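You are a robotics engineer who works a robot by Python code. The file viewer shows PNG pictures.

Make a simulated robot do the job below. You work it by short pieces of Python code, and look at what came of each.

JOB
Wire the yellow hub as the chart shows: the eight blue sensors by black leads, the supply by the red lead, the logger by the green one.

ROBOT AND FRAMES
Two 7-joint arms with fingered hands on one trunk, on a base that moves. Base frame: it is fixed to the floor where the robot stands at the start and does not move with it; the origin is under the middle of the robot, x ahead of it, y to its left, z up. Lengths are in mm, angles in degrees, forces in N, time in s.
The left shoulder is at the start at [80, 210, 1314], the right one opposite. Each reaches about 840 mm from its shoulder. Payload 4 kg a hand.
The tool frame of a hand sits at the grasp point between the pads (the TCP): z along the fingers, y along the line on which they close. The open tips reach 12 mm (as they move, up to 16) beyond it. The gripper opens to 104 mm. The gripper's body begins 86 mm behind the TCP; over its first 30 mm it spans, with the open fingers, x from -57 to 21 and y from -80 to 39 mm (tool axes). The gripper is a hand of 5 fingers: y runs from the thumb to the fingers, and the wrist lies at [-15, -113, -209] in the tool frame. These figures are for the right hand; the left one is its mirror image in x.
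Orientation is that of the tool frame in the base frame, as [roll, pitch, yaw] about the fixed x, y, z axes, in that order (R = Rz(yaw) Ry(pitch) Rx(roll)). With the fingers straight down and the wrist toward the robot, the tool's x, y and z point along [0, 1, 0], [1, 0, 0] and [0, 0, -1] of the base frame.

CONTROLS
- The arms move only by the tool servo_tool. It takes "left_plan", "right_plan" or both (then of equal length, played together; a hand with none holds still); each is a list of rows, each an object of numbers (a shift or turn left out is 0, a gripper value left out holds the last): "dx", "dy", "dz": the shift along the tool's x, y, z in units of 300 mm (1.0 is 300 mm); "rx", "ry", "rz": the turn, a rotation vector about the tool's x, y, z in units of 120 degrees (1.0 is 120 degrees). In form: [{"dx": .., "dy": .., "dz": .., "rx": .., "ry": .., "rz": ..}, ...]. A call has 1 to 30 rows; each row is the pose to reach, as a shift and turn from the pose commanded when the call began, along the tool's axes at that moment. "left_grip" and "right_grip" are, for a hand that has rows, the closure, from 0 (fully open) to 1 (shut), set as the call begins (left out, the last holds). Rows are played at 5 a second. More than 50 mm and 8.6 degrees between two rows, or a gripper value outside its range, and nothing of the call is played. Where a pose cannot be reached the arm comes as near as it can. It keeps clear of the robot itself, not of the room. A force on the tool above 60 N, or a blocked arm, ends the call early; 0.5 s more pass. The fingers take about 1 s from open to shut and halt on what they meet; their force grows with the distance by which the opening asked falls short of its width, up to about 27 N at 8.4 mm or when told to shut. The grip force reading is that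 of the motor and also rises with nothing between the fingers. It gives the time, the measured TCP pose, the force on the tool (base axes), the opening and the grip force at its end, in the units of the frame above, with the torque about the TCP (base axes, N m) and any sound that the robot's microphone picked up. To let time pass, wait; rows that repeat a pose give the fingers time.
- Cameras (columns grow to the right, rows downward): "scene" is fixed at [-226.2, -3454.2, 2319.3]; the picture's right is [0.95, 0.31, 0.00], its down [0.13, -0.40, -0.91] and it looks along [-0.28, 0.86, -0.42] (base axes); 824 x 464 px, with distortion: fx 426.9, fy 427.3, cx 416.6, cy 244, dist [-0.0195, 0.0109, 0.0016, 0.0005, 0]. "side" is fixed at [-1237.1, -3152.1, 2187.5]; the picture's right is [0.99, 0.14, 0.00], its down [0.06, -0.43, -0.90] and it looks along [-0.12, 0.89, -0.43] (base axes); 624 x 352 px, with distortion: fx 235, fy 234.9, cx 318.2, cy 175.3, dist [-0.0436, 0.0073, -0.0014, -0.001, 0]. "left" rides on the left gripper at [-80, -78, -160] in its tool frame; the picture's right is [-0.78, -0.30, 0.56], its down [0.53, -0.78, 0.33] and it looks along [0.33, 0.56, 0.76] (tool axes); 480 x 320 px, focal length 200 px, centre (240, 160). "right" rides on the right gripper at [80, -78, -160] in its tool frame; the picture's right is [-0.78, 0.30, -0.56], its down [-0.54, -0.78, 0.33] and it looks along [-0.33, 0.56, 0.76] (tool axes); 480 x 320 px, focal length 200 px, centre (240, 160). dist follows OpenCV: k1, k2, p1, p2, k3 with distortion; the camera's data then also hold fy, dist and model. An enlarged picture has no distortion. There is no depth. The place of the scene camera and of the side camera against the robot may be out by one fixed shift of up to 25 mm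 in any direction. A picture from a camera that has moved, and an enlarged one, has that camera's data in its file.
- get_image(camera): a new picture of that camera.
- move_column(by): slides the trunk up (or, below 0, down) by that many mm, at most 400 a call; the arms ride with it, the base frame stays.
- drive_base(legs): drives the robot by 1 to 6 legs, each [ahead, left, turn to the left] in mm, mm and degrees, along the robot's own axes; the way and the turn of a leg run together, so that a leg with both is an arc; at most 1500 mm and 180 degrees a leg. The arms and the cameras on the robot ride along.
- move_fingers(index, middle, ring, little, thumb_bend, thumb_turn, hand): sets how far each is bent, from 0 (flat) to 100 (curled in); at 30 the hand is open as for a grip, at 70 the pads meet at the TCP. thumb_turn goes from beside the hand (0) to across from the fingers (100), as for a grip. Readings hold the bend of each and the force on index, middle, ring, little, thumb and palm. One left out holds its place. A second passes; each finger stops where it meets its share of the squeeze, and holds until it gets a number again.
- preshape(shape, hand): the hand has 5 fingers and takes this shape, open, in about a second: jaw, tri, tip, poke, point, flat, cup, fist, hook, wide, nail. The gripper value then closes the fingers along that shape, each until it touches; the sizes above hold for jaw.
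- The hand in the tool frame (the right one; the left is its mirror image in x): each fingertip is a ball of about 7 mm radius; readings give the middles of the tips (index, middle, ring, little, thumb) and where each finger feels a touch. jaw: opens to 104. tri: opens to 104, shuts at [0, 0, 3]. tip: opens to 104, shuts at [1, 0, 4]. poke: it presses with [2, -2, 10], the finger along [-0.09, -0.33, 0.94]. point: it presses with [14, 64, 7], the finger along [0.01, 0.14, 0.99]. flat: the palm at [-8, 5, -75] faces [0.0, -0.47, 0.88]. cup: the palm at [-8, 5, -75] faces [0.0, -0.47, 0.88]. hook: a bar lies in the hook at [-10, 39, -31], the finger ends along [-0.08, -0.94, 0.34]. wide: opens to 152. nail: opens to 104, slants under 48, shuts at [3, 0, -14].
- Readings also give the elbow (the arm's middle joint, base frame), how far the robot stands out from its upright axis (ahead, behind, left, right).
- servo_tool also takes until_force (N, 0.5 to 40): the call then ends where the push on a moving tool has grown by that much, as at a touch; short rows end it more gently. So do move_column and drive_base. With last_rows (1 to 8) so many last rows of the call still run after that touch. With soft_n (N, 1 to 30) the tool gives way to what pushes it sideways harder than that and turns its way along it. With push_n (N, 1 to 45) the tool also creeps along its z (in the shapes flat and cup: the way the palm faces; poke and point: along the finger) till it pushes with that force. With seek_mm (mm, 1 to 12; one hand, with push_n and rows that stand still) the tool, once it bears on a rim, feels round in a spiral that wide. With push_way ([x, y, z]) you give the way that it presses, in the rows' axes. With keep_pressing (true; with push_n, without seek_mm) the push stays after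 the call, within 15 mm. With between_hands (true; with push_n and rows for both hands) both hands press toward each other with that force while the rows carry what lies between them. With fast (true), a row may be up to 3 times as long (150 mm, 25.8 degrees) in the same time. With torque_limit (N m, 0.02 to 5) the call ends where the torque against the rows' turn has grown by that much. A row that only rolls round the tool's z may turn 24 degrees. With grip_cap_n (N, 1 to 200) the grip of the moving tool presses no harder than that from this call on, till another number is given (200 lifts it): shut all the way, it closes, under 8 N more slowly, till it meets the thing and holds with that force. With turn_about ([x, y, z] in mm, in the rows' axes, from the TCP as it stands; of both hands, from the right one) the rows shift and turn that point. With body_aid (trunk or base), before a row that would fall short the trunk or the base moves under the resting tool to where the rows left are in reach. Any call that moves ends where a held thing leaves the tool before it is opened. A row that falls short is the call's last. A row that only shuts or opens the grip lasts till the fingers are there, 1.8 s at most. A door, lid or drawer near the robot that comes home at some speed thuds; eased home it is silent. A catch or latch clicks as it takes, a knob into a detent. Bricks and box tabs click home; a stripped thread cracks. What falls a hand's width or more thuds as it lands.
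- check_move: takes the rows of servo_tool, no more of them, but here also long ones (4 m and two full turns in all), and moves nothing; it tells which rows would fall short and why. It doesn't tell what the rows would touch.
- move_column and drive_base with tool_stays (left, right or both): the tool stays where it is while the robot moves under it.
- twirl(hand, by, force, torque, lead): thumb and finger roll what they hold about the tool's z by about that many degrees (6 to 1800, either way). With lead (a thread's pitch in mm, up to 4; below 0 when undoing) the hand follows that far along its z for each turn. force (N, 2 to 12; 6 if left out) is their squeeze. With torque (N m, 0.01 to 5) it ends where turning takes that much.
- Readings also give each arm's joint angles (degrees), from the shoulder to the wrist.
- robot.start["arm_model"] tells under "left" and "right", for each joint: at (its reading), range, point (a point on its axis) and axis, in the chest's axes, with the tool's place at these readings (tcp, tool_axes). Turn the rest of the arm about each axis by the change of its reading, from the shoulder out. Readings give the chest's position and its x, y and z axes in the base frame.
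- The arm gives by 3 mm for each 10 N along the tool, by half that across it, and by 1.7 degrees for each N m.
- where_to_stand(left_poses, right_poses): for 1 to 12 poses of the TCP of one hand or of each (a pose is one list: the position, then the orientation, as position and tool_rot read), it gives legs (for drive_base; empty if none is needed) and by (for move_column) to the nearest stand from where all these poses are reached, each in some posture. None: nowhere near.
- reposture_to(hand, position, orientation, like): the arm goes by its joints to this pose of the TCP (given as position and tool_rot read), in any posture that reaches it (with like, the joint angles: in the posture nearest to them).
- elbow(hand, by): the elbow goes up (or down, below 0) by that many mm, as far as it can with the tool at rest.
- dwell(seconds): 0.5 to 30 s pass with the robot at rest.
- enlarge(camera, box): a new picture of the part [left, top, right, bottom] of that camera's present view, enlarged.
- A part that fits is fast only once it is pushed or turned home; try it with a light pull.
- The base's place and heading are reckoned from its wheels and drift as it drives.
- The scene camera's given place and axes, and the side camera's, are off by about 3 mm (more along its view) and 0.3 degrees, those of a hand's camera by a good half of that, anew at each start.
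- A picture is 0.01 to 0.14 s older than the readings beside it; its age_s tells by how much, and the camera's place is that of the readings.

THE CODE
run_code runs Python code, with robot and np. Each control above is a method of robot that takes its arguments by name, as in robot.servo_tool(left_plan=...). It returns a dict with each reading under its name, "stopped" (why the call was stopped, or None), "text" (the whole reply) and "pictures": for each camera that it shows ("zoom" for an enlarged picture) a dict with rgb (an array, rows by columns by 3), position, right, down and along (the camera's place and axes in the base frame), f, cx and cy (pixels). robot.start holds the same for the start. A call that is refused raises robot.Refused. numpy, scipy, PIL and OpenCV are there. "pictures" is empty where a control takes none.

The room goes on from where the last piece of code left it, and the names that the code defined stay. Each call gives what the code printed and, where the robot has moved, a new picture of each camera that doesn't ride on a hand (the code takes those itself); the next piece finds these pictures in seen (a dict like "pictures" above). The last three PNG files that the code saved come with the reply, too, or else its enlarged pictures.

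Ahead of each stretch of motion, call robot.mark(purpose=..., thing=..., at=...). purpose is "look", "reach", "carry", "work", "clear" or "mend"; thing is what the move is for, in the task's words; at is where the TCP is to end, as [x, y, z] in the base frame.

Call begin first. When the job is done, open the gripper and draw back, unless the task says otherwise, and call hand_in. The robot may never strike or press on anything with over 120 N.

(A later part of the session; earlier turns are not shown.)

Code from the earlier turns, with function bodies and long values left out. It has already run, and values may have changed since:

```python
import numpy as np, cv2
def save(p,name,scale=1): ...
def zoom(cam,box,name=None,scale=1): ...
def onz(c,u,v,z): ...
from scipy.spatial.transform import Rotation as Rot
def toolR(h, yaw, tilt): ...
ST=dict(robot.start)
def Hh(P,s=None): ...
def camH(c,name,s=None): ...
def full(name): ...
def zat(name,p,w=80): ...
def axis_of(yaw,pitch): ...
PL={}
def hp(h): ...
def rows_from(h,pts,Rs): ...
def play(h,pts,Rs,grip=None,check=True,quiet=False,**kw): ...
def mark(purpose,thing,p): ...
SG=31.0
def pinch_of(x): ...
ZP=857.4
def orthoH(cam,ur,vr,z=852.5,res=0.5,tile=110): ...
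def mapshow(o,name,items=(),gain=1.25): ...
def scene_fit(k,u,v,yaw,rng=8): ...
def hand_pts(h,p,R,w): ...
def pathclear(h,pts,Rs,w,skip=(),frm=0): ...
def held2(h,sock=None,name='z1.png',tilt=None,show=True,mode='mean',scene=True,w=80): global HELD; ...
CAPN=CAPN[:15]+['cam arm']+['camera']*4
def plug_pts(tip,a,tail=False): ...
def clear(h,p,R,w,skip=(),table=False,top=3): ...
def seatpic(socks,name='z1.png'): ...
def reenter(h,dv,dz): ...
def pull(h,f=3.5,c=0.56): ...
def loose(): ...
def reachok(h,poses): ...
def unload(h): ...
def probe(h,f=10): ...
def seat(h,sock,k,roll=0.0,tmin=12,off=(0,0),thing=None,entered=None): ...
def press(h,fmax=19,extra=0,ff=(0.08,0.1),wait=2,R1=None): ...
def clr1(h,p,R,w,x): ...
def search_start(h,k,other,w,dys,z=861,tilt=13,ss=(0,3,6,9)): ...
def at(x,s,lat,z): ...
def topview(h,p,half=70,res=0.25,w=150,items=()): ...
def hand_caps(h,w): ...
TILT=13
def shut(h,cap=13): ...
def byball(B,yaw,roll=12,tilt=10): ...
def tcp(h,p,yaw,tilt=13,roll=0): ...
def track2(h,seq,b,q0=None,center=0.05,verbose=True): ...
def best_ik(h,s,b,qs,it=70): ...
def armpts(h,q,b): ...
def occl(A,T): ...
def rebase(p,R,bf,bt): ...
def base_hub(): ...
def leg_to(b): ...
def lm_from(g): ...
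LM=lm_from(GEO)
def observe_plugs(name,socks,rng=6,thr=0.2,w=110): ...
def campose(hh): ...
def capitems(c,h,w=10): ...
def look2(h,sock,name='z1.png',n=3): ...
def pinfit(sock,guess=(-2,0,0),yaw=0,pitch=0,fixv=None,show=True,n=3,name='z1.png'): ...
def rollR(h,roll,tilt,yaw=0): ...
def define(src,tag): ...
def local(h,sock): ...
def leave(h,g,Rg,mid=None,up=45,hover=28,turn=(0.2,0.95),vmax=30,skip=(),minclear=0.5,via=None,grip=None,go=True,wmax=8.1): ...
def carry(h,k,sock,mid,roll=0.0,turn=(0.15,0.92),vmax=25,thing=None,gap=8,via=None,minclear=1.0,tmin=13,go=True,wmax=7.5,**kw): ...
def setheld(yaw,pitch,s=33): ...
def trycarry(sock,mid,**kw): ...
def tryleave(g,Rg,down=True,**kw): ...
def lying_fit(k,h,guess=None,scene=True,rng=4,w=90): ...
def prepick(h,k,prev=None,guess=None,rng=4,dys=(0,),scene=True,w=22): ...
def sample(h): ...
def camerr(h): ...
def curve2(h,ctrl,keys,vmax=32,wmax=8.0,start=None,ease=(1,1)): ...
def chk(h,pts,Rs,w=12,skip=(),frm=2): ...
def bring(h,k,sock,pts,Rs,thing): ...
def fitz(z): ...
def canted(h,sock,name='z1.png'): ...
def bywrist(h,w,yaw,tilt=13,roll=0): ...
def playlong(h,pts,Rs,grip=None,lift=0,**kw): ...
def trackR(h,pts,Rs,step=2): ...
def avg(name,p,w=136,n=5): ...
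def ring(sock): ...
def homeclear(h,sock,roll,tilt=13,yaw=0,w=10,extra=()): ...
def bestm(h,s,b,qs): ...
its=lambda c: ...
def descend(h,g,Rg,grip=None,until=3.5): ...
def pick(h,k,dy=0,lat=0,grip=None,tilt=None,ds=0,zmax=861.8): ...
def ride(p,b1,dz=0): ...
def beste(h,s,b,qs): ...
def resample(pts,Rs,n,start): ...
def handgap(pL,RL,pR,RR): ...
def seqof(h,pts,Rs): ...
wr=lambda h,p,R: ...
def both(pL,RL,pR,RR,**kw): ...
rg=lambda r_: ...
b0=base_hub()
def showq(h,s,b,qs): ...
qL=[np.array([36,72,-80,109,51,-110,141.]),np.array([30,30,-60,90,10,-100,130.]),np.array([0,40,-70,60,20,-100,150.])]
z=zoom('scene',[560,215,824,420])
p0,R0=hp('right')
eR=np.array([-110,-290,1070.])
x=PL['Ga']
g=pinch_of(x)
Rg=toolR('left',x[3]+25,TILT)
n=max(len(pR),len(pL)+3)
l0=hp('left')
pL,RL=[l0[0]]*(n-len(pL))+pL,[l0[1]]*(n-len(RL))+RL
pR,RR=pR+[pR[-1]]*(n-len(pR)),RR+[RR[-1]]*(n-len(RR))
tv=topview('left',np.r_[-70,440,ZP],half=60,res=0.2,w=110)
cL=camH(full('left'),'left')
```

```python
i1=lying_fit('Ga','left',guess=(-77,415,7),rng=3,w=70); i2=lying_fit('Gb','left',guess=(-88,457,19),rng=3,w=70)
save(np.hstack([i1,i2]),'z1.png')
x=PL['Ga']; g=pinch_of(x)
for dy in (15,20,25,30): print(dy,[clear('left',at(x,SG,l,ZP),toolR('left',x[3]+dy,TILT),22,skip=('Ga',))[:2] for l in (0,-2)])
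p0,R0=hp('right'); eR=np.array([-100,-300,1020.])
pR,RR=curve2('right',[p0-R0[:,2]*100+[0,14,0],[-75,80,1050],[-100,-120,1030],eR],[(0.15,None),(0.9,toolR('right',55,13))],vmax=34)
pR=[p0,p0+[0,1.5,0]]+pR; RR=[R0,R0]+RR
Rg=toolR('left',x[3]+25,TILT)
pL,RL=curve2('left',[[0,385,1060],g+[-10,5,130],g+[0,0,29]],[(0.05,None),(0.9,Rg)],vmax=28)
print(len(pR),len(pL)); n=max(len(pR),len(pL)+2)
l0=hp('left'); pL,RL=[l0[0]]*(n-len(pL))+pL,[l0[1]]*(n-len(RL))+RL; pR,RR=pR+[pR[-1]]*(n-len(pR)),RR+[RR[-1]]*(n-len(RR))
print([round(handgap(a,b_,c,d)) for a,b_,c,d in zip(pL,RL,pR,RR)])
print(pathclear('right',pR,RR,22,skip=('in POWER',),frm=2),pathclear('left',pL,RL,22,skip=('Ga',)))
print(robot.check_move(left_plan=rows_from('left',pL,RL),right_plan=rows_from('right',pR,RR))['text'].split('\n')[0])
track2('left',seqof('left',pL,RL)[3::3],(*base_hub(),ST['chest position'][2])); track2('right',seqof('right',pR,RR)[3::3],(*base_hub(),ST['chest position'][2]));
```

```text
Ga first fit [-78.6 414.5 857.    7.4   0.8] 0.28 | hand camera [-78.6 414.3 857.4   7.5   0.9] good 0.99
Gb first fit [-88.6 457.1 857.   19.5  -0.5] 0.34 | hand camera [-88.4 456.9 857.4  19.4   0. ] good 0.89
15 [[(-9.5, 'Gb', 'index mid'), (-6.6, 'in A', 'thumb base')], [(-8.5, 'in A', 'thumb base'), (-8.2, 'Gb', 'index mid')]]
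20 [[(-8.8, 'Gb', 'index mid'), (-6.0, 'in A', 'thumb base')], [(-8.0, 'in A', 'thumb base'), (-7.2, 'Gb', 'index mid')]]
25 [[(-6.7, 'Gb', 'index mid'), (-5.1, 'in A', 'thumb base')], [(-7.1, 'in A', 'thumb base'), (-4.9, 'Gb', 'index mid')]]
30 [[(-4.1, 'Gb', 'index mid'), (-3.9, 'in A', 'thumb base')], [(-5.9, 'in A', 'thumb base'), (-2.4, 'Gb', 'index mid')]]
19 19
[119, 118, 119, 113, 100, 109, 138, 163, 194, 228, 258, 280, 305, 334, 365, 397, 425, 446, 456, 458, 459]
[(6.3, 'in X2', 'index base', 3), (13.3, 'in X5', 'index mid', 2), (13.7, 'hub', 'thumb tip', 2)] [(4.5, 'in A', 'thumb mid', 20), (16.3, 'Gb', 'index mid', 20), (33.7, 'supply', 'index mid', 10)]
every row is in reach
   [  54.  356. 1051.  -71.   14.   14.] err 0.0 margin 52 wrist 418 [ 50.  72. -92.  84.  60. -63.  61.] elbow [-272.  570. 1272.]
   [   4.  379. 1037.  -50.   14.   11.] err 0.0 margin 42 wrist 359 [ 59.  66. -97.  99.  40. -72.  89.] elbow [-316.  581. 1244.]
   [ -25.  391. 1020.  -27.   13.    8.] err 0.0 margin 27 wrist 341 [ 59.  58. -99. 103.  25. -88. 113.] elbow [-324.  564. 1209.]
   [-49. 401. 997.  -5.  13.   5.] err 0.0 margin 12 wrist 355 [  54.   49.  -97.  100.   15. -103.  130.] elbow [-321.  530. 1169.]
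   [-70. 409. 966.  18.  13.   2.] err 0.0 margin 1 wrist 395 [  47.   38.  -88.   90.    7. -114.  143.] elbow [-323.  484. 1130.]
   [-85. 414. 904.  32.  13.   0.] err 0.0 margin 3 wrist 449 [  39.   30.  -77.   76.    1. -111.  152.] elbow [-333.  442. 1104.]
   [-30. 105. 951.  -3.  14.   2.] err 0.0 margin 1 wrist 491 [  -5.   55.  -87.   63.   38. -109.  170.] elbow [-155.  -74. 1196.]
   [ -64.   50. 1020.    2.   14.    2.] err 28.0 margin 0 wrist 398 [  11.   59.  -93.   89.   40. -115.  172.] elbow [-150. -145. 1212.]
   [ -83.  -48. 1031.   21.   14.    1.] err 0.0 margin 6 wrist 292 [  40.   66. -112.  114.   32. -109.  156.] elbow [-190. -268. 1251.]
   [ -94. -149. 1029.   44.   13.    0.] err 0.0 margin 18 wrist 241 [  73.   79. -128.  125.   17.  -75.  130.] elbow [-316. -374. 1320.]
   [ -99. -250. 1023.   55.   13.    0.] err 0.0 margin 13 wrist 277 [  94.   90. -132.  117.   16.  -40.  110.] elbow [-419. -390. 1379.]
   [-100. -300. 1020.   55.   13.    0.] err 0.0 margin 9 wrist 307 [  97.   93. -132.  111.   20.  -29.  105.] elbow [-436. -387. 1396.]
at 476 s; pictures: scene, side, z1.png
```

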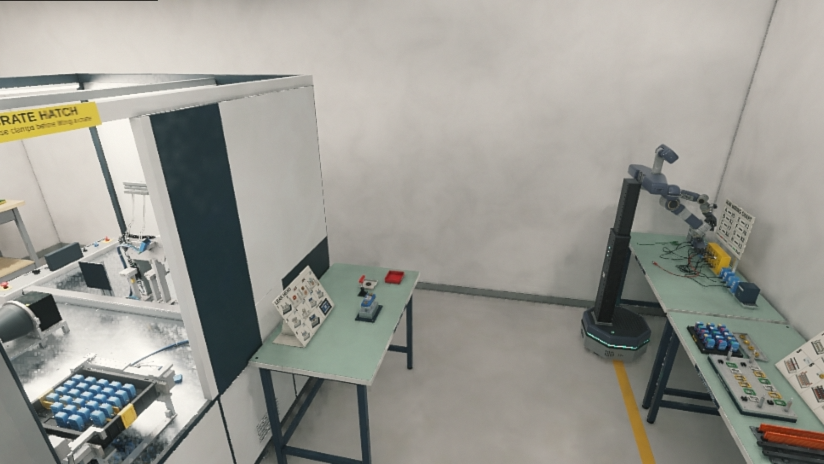

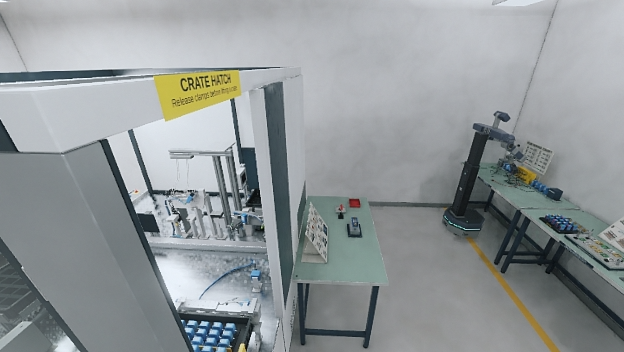

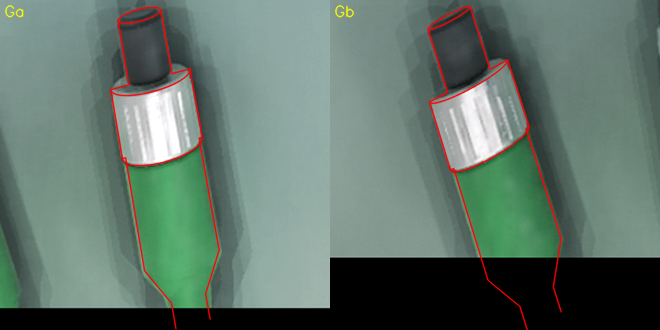

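```python
xa,xb=PL['Ga'],PL['Gb']
print([(CAPN[i],a.round(0),b_.round(0),r_) for i,(a,b_,r_) in enumerate(hand_caps('left',22))][:8])
for k_,x,y,dys in (('Gb',xb,xa,(-20,-25,-30,-35)),('Ga',xa,xb,(25,30,35))):
    for dy in dys:
        print(k_,dy,[(s,l,clr1('left',at(x,s,l,ZP),toolR('left',x[3]+dy,TILT),22,y)) for s in (31,34) for l in ((0,2) if k_=='Gb' else (0,-2))], 'own',clr1('left',at(x,31,0,ZP),toolR('left',x[3]+dy,TILT),22,x), clear('left',at(x,31,0,ZP),toolR('left',x[3]+dy,TILT),22,skip=('Ga','Gb'))[0])
```

```text
[('index tip', array([ -2.,  18., -15.]), array([ -2.,  36., -17.]), 7.4), ('index mid', array([ -2.,  36., -17.]), array([ -3.,  51., -38.]), 8.2), ('index base', array([ -3.,  51., -38.]), array([-13,  30, -76]), 9.5), ('thumb tip', array([ -2., -19., -15.]), array([ -0., -40., -21.]), 8.8), ('thumb mid', array([ -0., -40., -21.]), array([ -0., -43., -52.]), 10), ('thumb base', array([ -0., -43., -52.]), array([   0,  -35, -100]), 16), ('middle', array([  9.,   5., -32.]), array([  9.,  31., -32.]), 8), ('middle base', array([  9.,  31., -32.]), array([  7,  30, -76]), 9)]
Gb -20 [(31, 0, (-9.7, 'thumb mid')), (31, 2, (-8.3, 'thumb mid')), (34, 0, (-8.3, 'thumb mid')), (34, 2, (-7.0, 'thumb mid'))] own (1.7, 'thumb tip') (38.6, 'in A', 'thumb base')
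Gb -25 [(31, 0, (-7.3, 'thumb mid')), (31, 2, (-5.9, 'thumb mid')), (34, 0, (-6.5, 'thumb mid')), (34, 2, (-5.0, 'thumb mid'))] own (1.1, 'thumb tip') (40.9, 'in A', 'thumb base')
Gb -30 [(31, 0, (-5.2, 'thumb mid')), (31, 2, (-3.6, 'thumb mid')), (34, 0, (-4.4, 'thumb mid')), (34, 2, (-2.9, 'thumb mid'))] own (0.3, 'thumb tip') (43.6, 'in A', 'thumb base')
Gb -35 [(31, 0, (-2.9, 'thumb mid')), (31, 2, (-1.2, 'thumb mid')), (34, 0, (-1.5, 'thumb mid')), (34, 2, (-0.0, 'thumb mid'))] own (-0.5, 'thumb tip') (46.6, 'in A', 'thumb base')
Ga 25 [(31, 0, (-6.7, 'index mid')), (31, -2, (-4.9, 'index mid')), (34, 0, (-5.4, 'index mid')), (34, -2, (-3.8, 'index mid'))] own (0.2, 'middle') (-5.1, 'in A', 'thumb base')
Ga 30 [(31, 0, (-4.1, 'index mid')), (31, -2, (-2.4, 'index mid')), (34, 0, (-3.7, 'index mid')), (34, -2, (-1.8, 'index mid'))] own (-0.4, 'thumb tip') (-3.9, 'in A', 'thumb base')
Ga 35 [(31, 0, (-2.0, 'index mid')), (31, -2, (-0.3, 'index mid')), (34, 0, (-1.2, 'index mid')), (34, -2, (0.7, 'index mid'))] own (-1.3, 'thumb tip') (-2.4, 'in A', 'thumb base')
at 476 s; pictures: none, as the robot has not moved
```

```python
for dy in (-15,-20,-25,-30,-35):
    x,y=xa,xb
    print(dy,[(s,l,clr1('left',at(x,s,l,ZP),toolR('left',x[3]+dy,TILT),21,y)[0]) for s in (29,31) for l in (0,-1.5)], 'own',clr1('left',at(x,31,0,ZP),toolR('left',x[3]+dy,TILT),21,x), clear('left',at(x,31,0,ZP),toolR('left',x[3]+dy,TILT),21,skip=('Ga','Gb'))[0])
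# first contact on the way down: where on the neighbour would the knuckle touch?
for dy in (-28,30):
  for z in (8,6,4,2,0):
    P,Rr,I=hand_pts('left',at(xa,31,0,ZP+z),toolR('left',xa[3]+dy,TILT),21); a=axis_of(xb[3],0); Q,r_=plug_pts(np.r_[xb[:2],ZP]+25*a,a); D=np.linalg.norm(P[:,None]-Q[None],axis=2)-Rr[:,None]-r_[None]; i,j=np.unravel_index(D.argmin(),D.shape); n_=(P[i]-Q[j]); print(dy,z,round(D.min(),1),CAPN[I[i]],'s',2+2*j,'normal',(n_/np.linalg.norm(n_)).round(2))
```

```text
-15 [(29, 0, -7.1), (29, -1.5, -5.8), (31, 0, -7.4), (31, -1.5, -6.2)] own (1.7, 'middle') (2.5, 'in A', 'thumb base')
-20 [(29, 0, -5.8), (29, -1.5, -4.4), (31, 0, -6.1), (31, -1.5, -4.8)] own (1.2, 'thumb tip') (5.8, 'in A', 'thumb base')
-25 [(29, 0, -4.2), (29, -1.5, -3.0), (31, 0, -4.6), (31, -1.5, -3.3)] own (0.6, 'thumb tip') (9.4, 'in A', 'thumb base')
-30 [(29, 0, -2.0), (29, -1.5, -1.0), (31, 0, -2.7), (31, -1.5, -1.5)] own (-0.1, 'thumb tip') (13.1, 'in A', 'thumb base')
-35 [(29, 0, -1.0), (29, -1.5, -1.1), (31, 0, -1.0), (31, -1.5, -1.1)] own (-0.9, 'thumb tip') (16.8, 'in A', 'thumb base')
-28 8 0.7 index mid s 14 normal [ 0.31 -0.76  0.57]
-28 6 -0.3 index mid s 14 normal [ 0.33 -0.81  0.48]
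-28 4 -1.4 index mid s 12 normal [ 0.25 -0.75  0.62]
-28 2 -2.6 index mid s 12 normal [ 0.28 -0.81  0.52]
-28 0 -3.5 index mid s 12 normal [ 0.3  -0.87  0.39]
30 8 -0.5 index mid s 40 normal [-0.33 -0.7   0.63]
30 6 -1.7 index mid s 40 normal [-0.36 -0.76  0.54]
30 4 -2.6 index mid s 40 normal [-0.39 -0.82  0.43]
30 2 -3.4 index mid s 42 normal [-0.29 -0.9   0.32]
30 0 -3.8 index mid s 42 normal [-0.3  -0.94  0.14]
at 476 s; pictures: none, as the robot has not moved
```

```python
x=PL['Ga']; g=pinch_of(x); Rg=toolR('left',x[3]-27,TILT)
pL,RL=curve2('left',[[-30,365,1060],g+[-12,0,120],g+[0,0,29]],[(0.8,Rg)],vmax=28)
l0=hp('left'); n=len(pR); pL,RL=[l0[0]]*(n-len(pL))+pL,[l0[1]]*(n-len(RL))+RL
print(n,[round(handgap(a,b_,c,d)) for a,b_,c,d in zip(pL,RL,pR,RR)],pathclear('left',pL,RL,22,skip=('Ga',)))
o_=track2('left',seqof('left',pL,RL)[::2],(*base_hub(),ST['chest position'][2]),verbose=False); ev=max(a[3][1] for a in o_); print('elbow v max',ev)
if ev<585:
    mark('reach','green lead plug',g)
    r=both(pL,RL,pR,RR,left_grip=0.785,right_grip=0.81); print(ST['stands out'])
    h='left'; sample('right')
    prepick(h,'Ga',prev='POWER',rng=3,dys=(-27,),w=22)
    i2=lying_fit('Gb','left',rng=3,w=70); save(i2,'z2.png')
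```

```text
21 [119, 118, 120, 118, 117, 127, 151, 177, 203, 229, 258, 291, 325, 353, 386, 422, 454, 479, 490, 493, 494] [(11.2, 'in A', 'thumb mid', 19), (17.1, 'Gb', 'index mid', 20), (38.3, 'supply', 'index mid', 13)]
elbow v max 567.8571086417212
left t=485.2 pinch [-83.8 414.6 886.9] yaw/tilt/roll [-19.7  12.9   0. ] F [-0.4 -0.2  0.7] T [0.02 0.04 0.03] w 22.3 gf 0.1
   tips [-2.3, 18.6, -13.7] [-2.1, -19.3, -14.9] ff [0.1, 0.1, 0.0, 0.2, 0.0, 0.0] q [  63   50 -124   93    5  -80  136] elbow [-346.  553. 1178.]
   >> left joints allow a turn about the tool's z of: [90.0, -100.0] | right joints allow a turn about the tool's z of: [70.0, -160.0]
right t=485.2 pinch [ -98.7 -300.1 1018.5] yaw/tilt/roll [55.3 13.4 -0.1] F [-0.2 -0.6 -0.3] T [0.02 0.02 0.01] w 21.3 gf 0.1
   tips [2.1, 17.9, -13.3] [2.4, -18.3, -15.5] ff [0.0, 0.0, 0.0, 0.0, 0.1, 0.0] q [-56 -35  84 110  33 -64  26] elbow [-513. -226. 1120.]
   >> left joints allow a turn about the tool's z of: [90.0, -100.0] | right joints allow a turn about the tool's z of: [70.0, -160.0]
[457.0, 270.0, 499.0, 516.0]
Ga first fit [-78.  414.4 857.    8.2  -0.1] 0.33 | hand camera [-77.9 414.1 857.4   7.8   0.5] good 0.79
footprint -27 [(-4.0, 'Gb', 'index mid'), (9.9, 'in A', 'thumb base'), (61.0, 'rail', 'index base')]
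pinch target [-83.9 413.3 857.4]
Gb first fit [-89.7 461.5 857.4  22.5  -0.5] 0.08 | hand camera [-89.9 461.5 857.4  22.7  -2.7] good 0.25
at 485 s; pictures: scene, side, z1.png, z2.png
```

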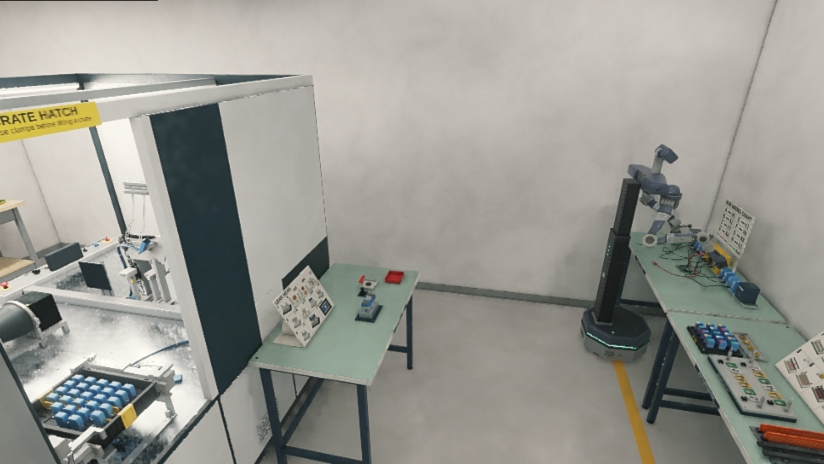

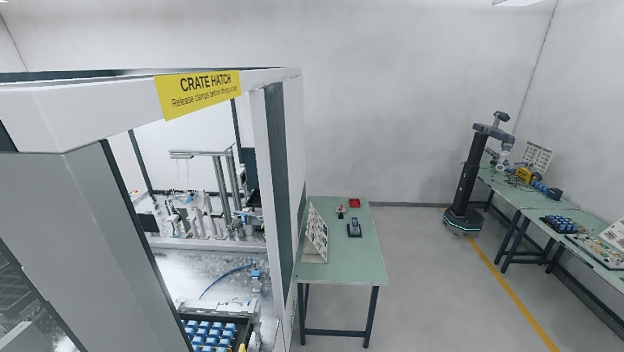

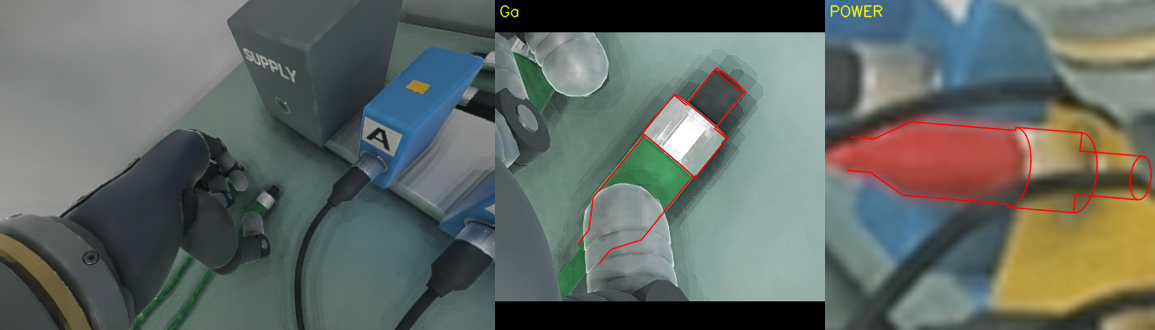

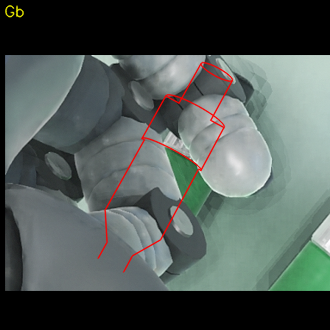

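```python
PL['Gb']=np.array([-88.4,456.9,857.4,19.4,0.])
CUR=k='Ga'; h='left'
ok=pick(h,k,dy=-27,lat=-0.7)
print(ok)
save(cv2.resize(full('left')['rgb'],(960,640)),'z2.png')
```

```text
left t=487.6 pinch [-83.7 412.1 858.3] yaw/tilt/roll [-19.2  13.2   0.5] F [-0.5  0.  -0.1] T [0.   0.03 0.01] w 22.3 gf 0.1
   tips [-2.3, 18.6, -13.7] [-2.1, -19.3, -14.9] ff [0.0, 0.0, 0.1, 0.0, 0.0, 0.0] q [  62   47 -126   87    2  -77  139] elbow [-350.  542. 1168.]
   >> left joints allow a turn about the tool's z of: [90.0, -100.0] | stopped in row 9 (left hand): the force on the tool changed by as much as was asked; the commanded pose now lies on the row's line, as far along as the tool got
left t=489.3 pinch [-85.6 412.2 858.7] yaw/tilt/roll [-19.3  13.2   0.3] F [-0.6 -0.9  3.7] T [0. 0. 0.] w 11.1 gf 13.5
   tips [-2.9, 10.9, -15.4] [-3.5, -12.9, -15.9] ff [9.9, 0.0, 0.0, 0.0, 11.2, 0.0] q [  62   47 -126   87    2  -77  139] elbow [-349.  544. 1168.]
   >> left_mean force: [-0.07, -1.13, 4.14] | left_touch: [[-3.7, 6.2, -14.1], -, -, -, [-1.7, -8.3, -16.4]] | right_mean force: [0.06, -0.38, 0.03] | left joints allow a turn about the tool's z of: [90.0, -100.0]
held: tip [-55.2 406.5 858. ] yaw,pitch [-11.2  -0.4] good 0.81 grip pt [0.3 0.5] s 30.8 in-hand yaw,pitch [ 8.1 13.5]  
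True
at 489 s; pictures: scene, side, z1.png, z2.png
```

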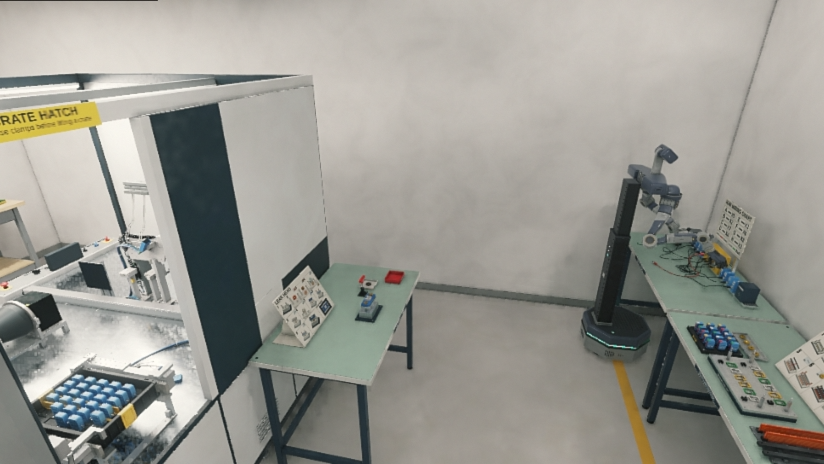

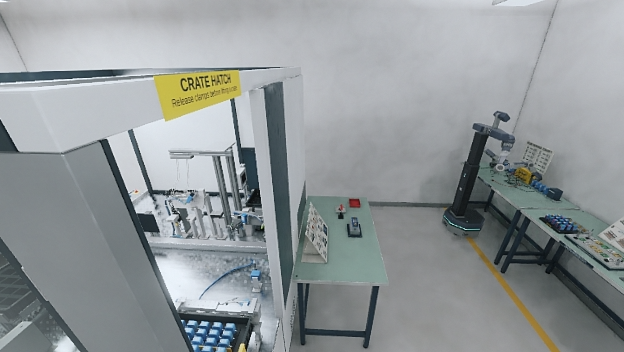

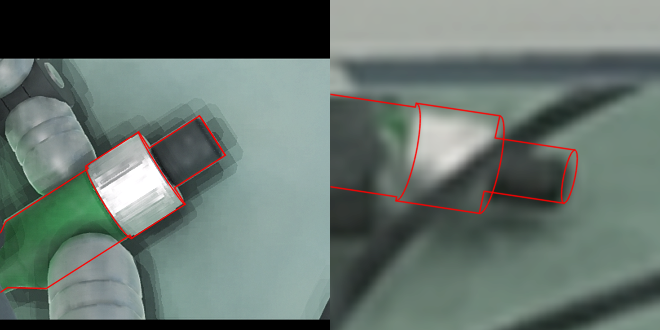

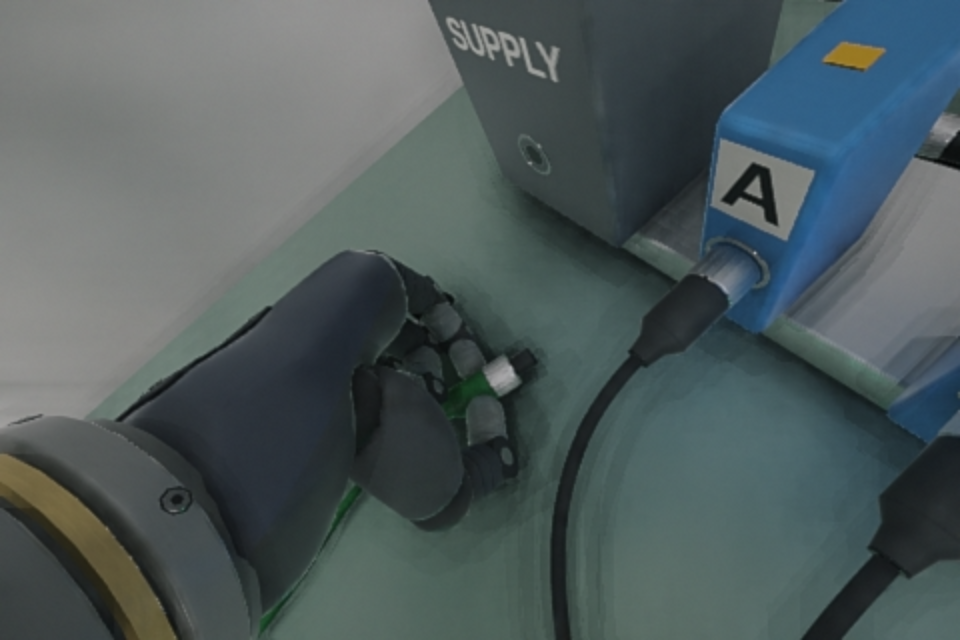

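```python
def arcpts(b,lg,n=30):
    out=[]
    for f in np.linspace(0,1,n+1)[1:]:
        th=np.radians(lg[2])*f; a=np.radians(b[2])+th/2; kk=np.sinc(th/2/np.pi)*f
        out.append((b[0]+kk*(np.cos(a)*lg[0]-np.sin(a)*lg[1]),b[1]+kk*(np.sin(a)*lg[0]+np.cos(a)*lg[1]),b[2]+np.degrees(th)))
    return out
def leg_between(c,b):
    th=np.radians(b[2]-c[2]); a=np.radians(c[2])+th/2; d=np.array([b[0]-c[0],b[1]-c[1]]); k=np.sinc(th/2/np.pi)
    return [round(float((np.cos(a)*d[0]+np.sin(a)*d[1])/k),1),round(float((-np.sin(a)*d[0]+np.cos(a)*d[1])/k),1),round(float(np.degrees(th)),1)]
def onbody(b,rel): a=np.radians(b[2]); return np.array([b[0]+np.cos(a)*rel[0]-np.sin(a)*rel[1],b[1]+np.sin(a)*rel[0]+np.cos(a)*rel[1]])
def tract(path,G,L):
    G=np.array(G,float); tr=[]
    for p in path:
        d=np.linalg.norm(p-G)
        if d>L: G=p+(G-p)*L/d
        tr.append(G.copy())
    return np.array(tr)
b0=base_hub(); BL=(-490,-250,-27)
for rel in ((200,130),(260,150)):
  for mids in ([],[(-800,0,-10)],[(-900,0,-15)],[(-1000,0,-15)],[(-900,-100,-25)],[(-1000,-150,-25)]):
    bs=[tuple(b0)]+mids+[BL]; path=[]; marks=[]
    for c_,d_ in zip(bs,bs[1:]): path+=[onbody(q,rel) for q in arcpts(c_,leg_between(c_,d_))]; marks.append(len(path)-1)
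    e_=path[-1]; path+=[e_+(np.array([-300,-470])-e_)*f for f in np.linspace(0,1,10)]; marks.append(len(path)-1); path+=[np.array([-300+190*f,-470+25*f]) for f in np.linspace(0,1,10)]; marks.append(len(path)-1)
    tr=tract(path,(-88,457),600); print(rel,mids,[(path[m].round(0).tolist(),tr[m].round(0).tolist()) for m in marks])
```

```text
(200, 130) [] [([-253.0, -225.0], [-113.0, 358.0]), ([-300.0, -470.0], [-169.0, 115.0]), ([-110.0, -445.0], [-169.0, 115.0])]
(200, 130) [(-800, 0, -10)] [([-580.0, 93.0], [-98.0, 450.0]), ([-253.0, -225.0], [-127.0, 362.0]), ([-300.0, -470.0], [-178.0, 117.0]), ([-110.0, -445.0], [-178.0, 117.0])]
(200, 130) [(-900, 0, -15)] [([-673.0, 74.0], [-170.0, 401.0]), ([-253.0, -225.0], [-175.0, 370.0]), ([-300.0, -470.0], [-210.0, 123.0]), ([-110.0, -445.0], [-210.0, 123.0])]
(200, 130) [(-1000, 0, -15)] [([-773.0, 74.0], [-247.0, 362.0]), ([-253.0, -225.0], [-247.0, 362.0]), ([-300.0, -470.0], [-258.0, 129.0]), ([-110.0, -445.0], [-258.0, 129.0])]
(200, 130) [(-900, -100, -25)] [([-664.0, -67.0], [-217.0, 334.0]), ([-253.0, -225.0], [-217.0, 334.0]), ([-300.0, -470.0], [-237.0, 127.0]), ([-110.0, -445.0], [-237.0, 127.0])]
(200, 130) [(-1000, -150, -25)] [([-764.0, -117.0], [-301.0, 265.0]), ([-253.0, -225.0], [-301.0, 265.0]), ([-300.0, -470.0], [-298.0, 130.0]), ([-110.0, -445.0], [-297.0, 125.0])]
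(260, 150) [] [([-190.0, -235.0], [-103.0, 359.0]), ([-300.0, -470.0], [-154.0, 112.0]), ([-110.0, -445.0], [-154.0, 112.0])]
(260, 150) [(-800, 0, -10)] [([-518.0, 102.0], [-88.0, 457.0]), ([-190.0, -234.0], [-110.0, 360.0]), ([-300.0, -470.0], [-159.0, 113.0]), ([-110.0, -445.0], [-159.0, 113.0])]
(260, 150) [(-900, 0, -15)] [([-610.0, 78.0], [-124.0, 430.0]), ([-190.0, -234.0], [-136.0, 363.0]), ([-300.0, -470.0], [-176.0, 117.0]), ([-110.0, -445.0], [-176.0, 117.0])]
(260, 150) [(-1000, 0, -15)] [([-710.0, 78.0], [-196.0, 388.0]), ([-190.0, -234.0], [-196.0, 366.0]), ([-300.0, -470.0], [-216.0, 124.0]), ([-110.0, -445.0], [-216.0, 124.0])]
(260, 150) [(-900, -100, -25)] [([-601.0, -74.0], [-182.0, 356.0]), ([-190.0, -234.0], [-182.0, 356.0]), ([-300.0, -470.0], [-206.0, 123.0]), ([-110.0, -445.0], [-206.0, 123.0])]
(260, 150) [(-1000, -150, -25)] [([-701.0, -124.0], [-260.0, 283.0]), ([-190.0, -234.0], [-260.0, 283.0]), ([-300.0, -470.0], [-263.0, 129.0]), ([-110.0, -445.0], [-263.0, 129.0])]
at 489 s; pictures: none, as the robot has not moved
```

```python
cS=camH(full('scene'),'scene')
print('small bench corners',[onz(cS,u_,v_,z_).round(0) for u_,v_,z_ in ((420,273,850),(370,386,850),(412,352,0),(366,463,0))])
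rel=(195,215)
for mids in ([(-1120,-60,-12)],[(-1150,-40,-10)],[(-1120,-150,-18)]):
    bs=[tuple(b0)]+mids+[BL]; path=[]; marks=[]
    for c_,d_ in zip(bs,bs[1:]): path+=[onbody(q,rel) for q in arcpts(c_,leg_between(c_,d_))]; marks.append(len(path)-1)
    e_=path[-1]; path+=[e_+(np.array([-320,-490])-e_)*f for f in np.linspace(0,1,10)]; marks.append(len(path)-1); path+=[np.array([-320+210*f,-490+45*f]) for f in np.linspace(0,1,10)]; marks.append(len(path)-1)
    tr=tract(path,(-88,457),610); print(rel,mids,[(path[m].round(0).tolist(),tr[m].round(0).tolist()) for m in marks])
p0,R0=hp(h); e=np.r_[onbody(b0,rel),955.]
pts,Rs=curve2(h,[p0+[-6,0,55],[-200,385,965],e],[(0.2,None),(1,toolR(h,-15,TILT))],vmax=28)
print(e.round(0),chk(h,pts,Rs,skip=('Ga','Gb'))); track2(h,seqof(h,pts,Rs)[1::2],(*base_hub(),ST['chest position'][2]))
print('right hand at the logger stand',onbody(BL,Rot.from_euler('z',-b0[2],degrees=True).as_matrix()[:2,:2]@(hp('right')[0][:2]-b0[:2])).round(0), Hh(ST['right_elbow']))
```

```text
small bench corners [array([-2045.,  -505.,   850.]), array([-2045., -1654.,   850.]), array([-2147.,  -342.,     0.]), array([-2187., -1427.,     0.])]
(195, 215) [(-1120, -60, -12)] [([-885.0, 110.0], [-323.0, 349.0]), ([-219.0, -147.0], [-323.0, 349.0]), ([-320.0, -490.0], [-314.0, 120.0]), ([-110.0, -445.0], [-314.0, 120.0])]
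(195, 215) [(-1150, -40, -10)] [([-921.0, 138.0], [-349.0, 351.0]), ([-219.0, -147.0], [-349.0, 351.0]), ([-320.0, -490.0], [-332.0, 120.0]), ([-110.0, -445.0], [-332.0, 120.0])]
(195, 215) [(-1120, -150, -18)] [([-868.0, -6.0], [-341.0, 301.0]), ([-219.0, -147.0], [-341.0, 301.0]), ([-320.0, -490.0], [-330.0, 120.0]), ([-110.0, -445.0], [-330.0, 120.0])]
[-315.  339.  955.] (13, [(30.3, 'in A', 'thumb mid', 2), (74.8, 'in B', 'thumb mid', 2)], 'left hand would fall short: row 8, 9, 10, 11, 12, 13 (row 8: joint 3 at its end (1 is at the shoulder); short by 8.0 mm and 0.0 degrees; another posture of the arm reache')
   [-94. 410. 882. -19.  13.  -0.] err 0.0 margin 20 wrist 381 [  66.   47. -127.   94.    1.  -81.  136.] elbow [-362.  548. 1169.]
   [-133.  401.  917.  -19.   13.   -0.] err 0.0 margin 15 wrist 330 [  74.   47. -132.  106.   -2.  -88.  135.] elbow [-392.  555. 1170.]
   [-179.  387.  939.  -19.   13.   -0.] err 0.0 margin 6 wrist 288 [  80.   47. -140.  115.   -6.  -95.  138.] elbow [-414.  560. 1173.]
   [-228.  371.  951.  -18.   13.   -0.] err 28.0 margin 0 wrist 256 [  82.   48. -147.  122.  -10. -102.  146.] elbow [-419.  563. 1177.]
   [-278.  353.  956.  -16.   13.   -0.] err 103.8 margin 0 wrist 230 [  78.   50. -147.  127.  -11. -110.  161.] elbow [-399.  567. 1184.]
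   [-311.  341.  955.  -15.   13.   -0.] err 131.2 margin 0 wrist 222 [  70.   49. -147.  129.   -8. -115.  172.] elbow [-370.  559. 1180.]
right hand at the logger stand [-355. -808.] [-513.10099569 -225.91147842 1120.3       ]
at 489 s; pictures: scene, side
```

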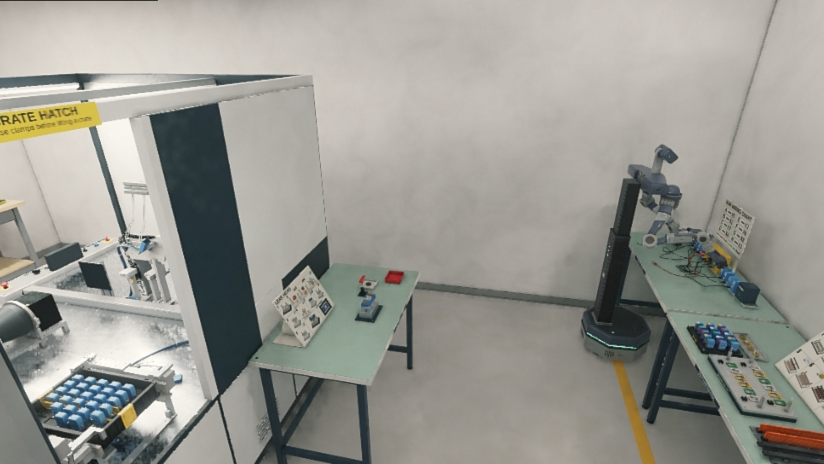

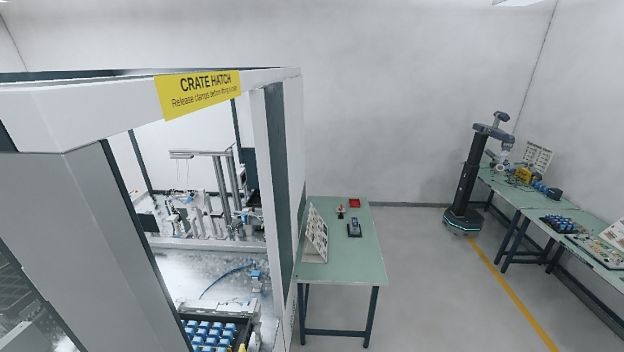

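```python
rel=(255,20)
for mids in ([(-1150,130,-8)],[(-1180,60,-12)],[(-1170,0,-12)]):
    bs=[tuple(b0)]+mids+[BL]; path=[]; marks=[]
    for c_,d_ in zip(bs,bs[1:]): path+=[onbody(q,rel) for q in arcpts(c_,leg_between(c_,d_))]; marks.append(len(path)-1)
    e_=path[-1]; path+=[e_+(np.array([-260,-490])-e_)*f for f in np.linspace(0,1,10)]; marks.append(len(path)-1); path+=[np.array([-260+150*f,-490+45*f]) for f in np.linspace(0,1,10)]; marks.append(len(path)-1)
    tr=tract(path,(-88,457),605); print(rel,mids,[(path[m].round(0).tolist(),tr[m].round(0).tolist()) for m in marks],tr[[10,15,20,25]].round(0).tolist())
p0,R0=hp(h); e=np.r_[onbody(b0,rel),965.]
for yw in (-15,0):
    pts,Rs=curve2(h,[p0+[-6,0,80],[-150,380,985],[-215,260,975],e],[(0.2,None),(1,toolR(h,yw,TILT))],vmax=30)
    print(e.round(0),chk(h,pts,Rs,skip=('Ga','Gb'))); track2(h,seqof(h,pts,Rs)[1::2],(*base_hub(),ST['chest position'][2]))
```

```text
(255, 20) [(-1150, 130, -8)] [([-895.0, 114.0], [-331.0, 333.0]), ([-254.0, -348.0], [-325.0, 253.0]), ([-260.0, -490.0], [-311.0, 113.0]), ([-110.0, -445.0], [-311.0, 113.0])] [[-88.0, 457.0], [-91.0, 455.0], [-171.0, 406.0], [-258.0, 363.0]]
(255, 20) [(-1180, 60, -12)] [([-926.0, 27.0], [-377.0, 280.0]), ([-254.0, -348.0], [-371.0, 246.0]), ([-260.0, -490.0], [-348.0, 109.0]), ([-110.0, -445.0], [-348.0, 109.0])] [[-88.0, 457.0], [-124.0, 429.0], [-209.0, 370.0], [-300.0, 318.0]]
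(255, 20) [(-1170, 0, -12)] [([-916.0, -33.0], [-383.0, 253.0]), ([-254.0, -348.0], [-381.0, 243.0]), ([-260.0, -490.0], [-356.0, 107.0]), ([-110.0, -445.0], [-356.0, 107.0])] [[-88.0, 457.0], [-133.0, 418.0], [-218.0, 354.0], [-308.0, 295.0]]
[-244.  148.  965.] (15, [(24.0, 'in A', 'thumb mid', 2), (69.6, 'in B', 'thumb mid', 2)], 'left hand would fall short: row 10, 11, 12, 13, 14, 15 (row 10: joint 3, 6 at its end (1 is at the shoulder); short by 6.0 mm and 0.0 degrees; another posture of the arm ')
   [-90. 410. 887. -19.  13.  -0.] err 0.0 margin 21 wrist 380 [  65.   47. -125.   94.    2.  -81.  136.] elbow [-359.  548. 1170.]
   [-117.  390.  935.  -19.   13.   -0.] err 0.0 margin 21 wrist 327 [  70.   46. -126.  106.   -0.  -92.  132.] elbow [-378.  549. 1166.]
   [-151.  349.  961.  -19.   13.   -0.] err 0.0 margin 11 wrist 293 [  70.   41. -128.  114.   -5. -103.  134.] elbow [-381.  530. 1146.]
   [-183.  299.  970.  -18.   13.   -0.] err 0.0 margin 1 wrist 284 [  65.   32. -131.  116.  -12. -113.  136.] elbow [-379.  491. 1117.]
   [-209.  246.  972.  -17.   13.   -0.] err 31.1 margin 0 wrist 298 [  60.   19. -131.  113.  -21. -115.  135.] elbow [-391.  434. 1086.]
   [-231.  191.  969.  -16.   13.   -0.] err 43.5 margin 0 wrist 329 [  55.    5. -127.  106.  -33. -115.  133.] elbow [-421.  368. 1067.]
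   [-243.  153.  965.  -15.   13.   -0.] err 26.4 margin 0 wrist 357 [  47.   -7. -116.   99.  -44. -115.  129.] elbow [-459.  318. 1067.]
[-244.  148.  965.] (15, [(24.0, 'in A', 'thumb mid', 2), (69.6, 'in B', 'thumb mid', 2)], 'left hand would fall short: row 10, 11, 12, 13, 14, 15 (row 10: joint 3, 6 at its end (1 is at the shoulder); short by 23.0 mm and 2.0 degrees; another posture of the arm')
   [-90. 410. 887. -19.  13.  -0.] err 0.0 margin 21 wrist 380 [  65.   47. -125.   94.    2.  -81.  136.] elbow [-359.  548. 1170.]
   [-117.  390.  935.  -19.   13.   -0.] err 0.0 margin 21 wrist 328 [  70.   46. -126.  106.   -0.  -92.  132.] elbow [-378.  549. 1166.]
   [-151.  349.  961.  -18.   13.   -0.] err 0.0 margin 11 wrist 294 [  69.   40. -128.  114.   -5. -104.  134.] elbow [-381.  527. 1144.]
   [-183.  299.  970.  -15.   13.   -0.] err 2.1 margin 0 wrist 289 [  65.   29. -129.  115.  -12. -115.  137.] elbow [-381.  482. 1110.]
   [-209.  246.  972.  -11.   13.   -0.] err 44.7 margin 0 wrist 308 [  61.   14. -127.  111.  -25. -115.  136.] elbow [-404.  412. 1077.]
   [-231.  191.  969.   -5.   13.   -0.] err 50.8 margin 0 wrist 347 [  54.   -4. -118.  102.  -40. -115.  134.] elbow [-447.  330. 1066.]
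   [-243.  153.  965.   -1.   13.   -0.] err 3.8 margin 0 wrist 380 [  50.  -22. -103.   94.  -59. -115.  130.] elbow [-508.  252. 1086.]
at 489 s; pictures: scene, side
```

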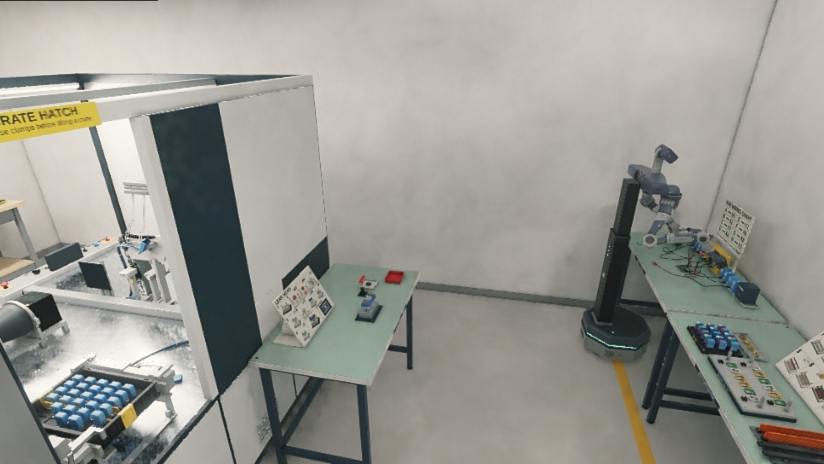

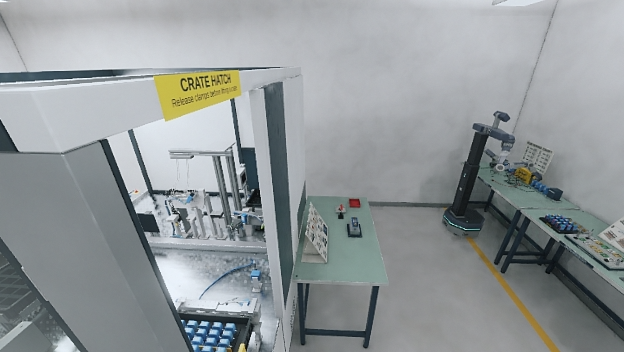

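```python
for rel,yw,tl,rl in (((320,60),-40,16,10),((290,50),-50,16,15),((340,70),-30,16,15)):
    e=np.r_[onbody(b0,rel),985.]
    pts,Rs=curve2(h,[p0+[-6,0,80],[-125,380,1000],e+[25,80,8],e],[(0.15,None),(0.9,tcp(h,e,yw,tl,rl)[1])],vmax=30)
    print(e.round(0),chk(h,pts,Rs,skip=('Ga','Gb'))); trackR(h,pts,Rs)
    for mids in ([(-1240,50,-12)],[(-1210,20,-12)]):
        bs=[tuple(b0)]+mids+[BL]; path=[]; marks=[]
        for c_,d_ in zip(bs,bs[1:]): path+=[onbody(q,rel) for q in arcpts(c_,leg_between(c_,d_))]; marks.append(len(path)-1)
        e_=path[-1]; path+=[e_+(np.array([-110,-445])-e_)*f for f in np.linspace(0,1,10)]; marks.append(len(path)-1)
        tr=tract(path,(-88,457),605); print('    ',mids,[(path[m].round(0).tolist(),tr[m].round(0).tolist()) for m in marks],tr[[15,20,25]].round(0).tolist())
```

```text
[-181.  192.  985.] (14, [(18.6, 'in A', 'thumb mid', 2), (69.0, 'in B', 'thumb mid', 2)], 'every row is in reach')
[(0, 21), (0, 23), (0, 23), (0, 20), (0, 18), (0, 14), (0, 10), (0, 10)] [  53.   26. -121.  118.   -9. -105.  122.]
     [(-1240, 50, -12)] [([-915.0, 42.0], [-365.0, 295.0]), ([-178.0, -342.0], [-350.0, 238.0]), ([-110.0, -445.0], [-312.0, 125.0])] [[-88.0, 457.0], [-181.0, 393.0], [-281.0, 335.0]]
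     [(-1210, 20, -12)] [([-885.0, 12.0], [-347.0, 290.0]), ([-178.0, -342.0], [-335.0, 242.0]), ([-110.0, -445.0], [-301.0, 129.0])] [[-88.0, 457.0], [-173.0, 393.0], [-268.0, 333.0]]
[-211.  180.  985.] (14, [(20.9, 'in A', 'thumb mid', 2), (68.9, 'in B', 'thumb mid', 2)], 'every row is in reach')
[(0, 21), (0, 23), (0, 22), (0, 19), (0, 17), (0, 17), (0, 16), (0, 16)] [  55.   32. -128.  122.   -1.  -99.  122.]
     [(-1240, 50, -12)] [([-946.0, 39.0], [-392.0, 282.0]), ([-209.0, -337.0], [-381.0, 243.0]), ([-110.0, -445.0], [-336.0, 116.0])] [[-112.0, 439.0], [-206.0, 377.0], [-307.0, 321.0]]
     [(-1210, 20, -12)] [([-916.0, 9.0], [-374.0, 277.0]), ([-209.0, -337.0], [-366.0, 247.0]), ([-110.0, -445.0], [-324.0, 121.0])] [[-108.0, 441.0], [-197.0, 377.0], [-293.0, 319.0]]
[-162.  203.  985.] (13, [(19.8, 'in A', 'thumb mid', 2), (69.1, 'in B', 'thumb mid', 2)], 'every row is in reach')
[(0, 21), (0, 23), (0, 22), (0, 18), (0, 15), (0, 11), (0, 9), (0, 9)] [  53.   23. -112.  116.   -5. -105.  124.]
     [(-1240, 50, -12)] [([-893.0, 48.0], [-345.0, 305.0]), ([-155.0, -342.0], [-328.0, 238.0]), ([-110.0, -445.0], [-295.0, 131.0])] [[-88.0, 457.0], [-163.0, 405.0], [-262.0, 347.0]]
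     [(-1210, 20, -12)] [([-863.0, 18.0], [-328.0, 301.0]), ([-155.0, -342.0], [-314.0, 242.0]), ([-110.0, -445.0], [-283.0, 135.0])] [[-88.0, 457.0], [-156.0, 406.0], [-250.0, 345.0]]
at 489 s; pictures: scene, side
```

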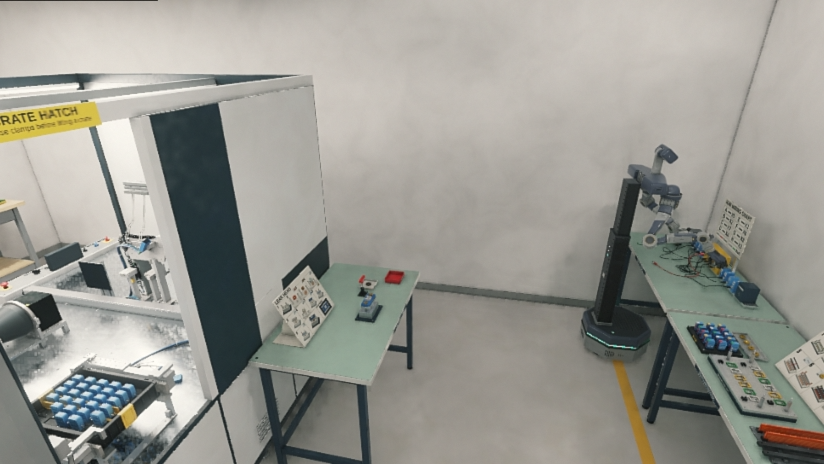

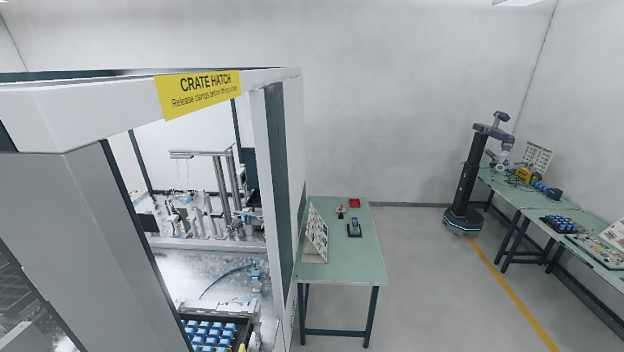

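```python
rel=(290,50); e=np.r_[onbody(b0,rel),985.]
pts,Rs=curve2(h,[p0+[-6,0,80],[-125,380,1000],e+[25,80,8],e],[(0.15,None),(0.9,tcp(h,e,-50,16,15)[1])],vmax=30)
mark('carry','green lead plug to the logger',LM['LOGGER']+[-22,0,0])
ul=np.r_[0,0,unload(h)[2]]
r=play(h,[p+ul for p in pts],Rs); held2(h,scene=False)
def benchpic(name='z2.png'):
    o1=orthoH('scene',(-500,0),(-520,560),res=1.0); mapshow(o1,name,gain=1.5)
benchpic()
```

```text
left t=492.6 pinch [-210.   181.2  986. ] yaw/tilt/roll [-45.3  15.5 -15.4] F [ 0.3  0.3 -0.7] T [-0.02 -0.03  0.03] w 8.9 gf 12.9
   tips [-4.3, 11.6, -14.1] [-3.5, -12.9, -15.9] ff [10.6, 0.1, 0.1, 0.1, 10.7, 0.1] q [  46   39 -124  122    5  -98  130] elbow [-316.  489. 1140.]
   >> left_touch: [[-3.2, 7.5, -12.9], -, -, -, [-2.1, -8.8, -15.1]] | left joints allow a turn about the tool's z of: [360.0, -50.0]
held: tip [-187.9  159.9  986.5] yaw,pitch [-43.4   0.7] good 0.76 grip pt [-0.3 -0.1] s 30.8 in-hand yaw,pitch [ 5.9 13.7]
at 493 s; pictures: scene, side, z1.png, z2.png
```

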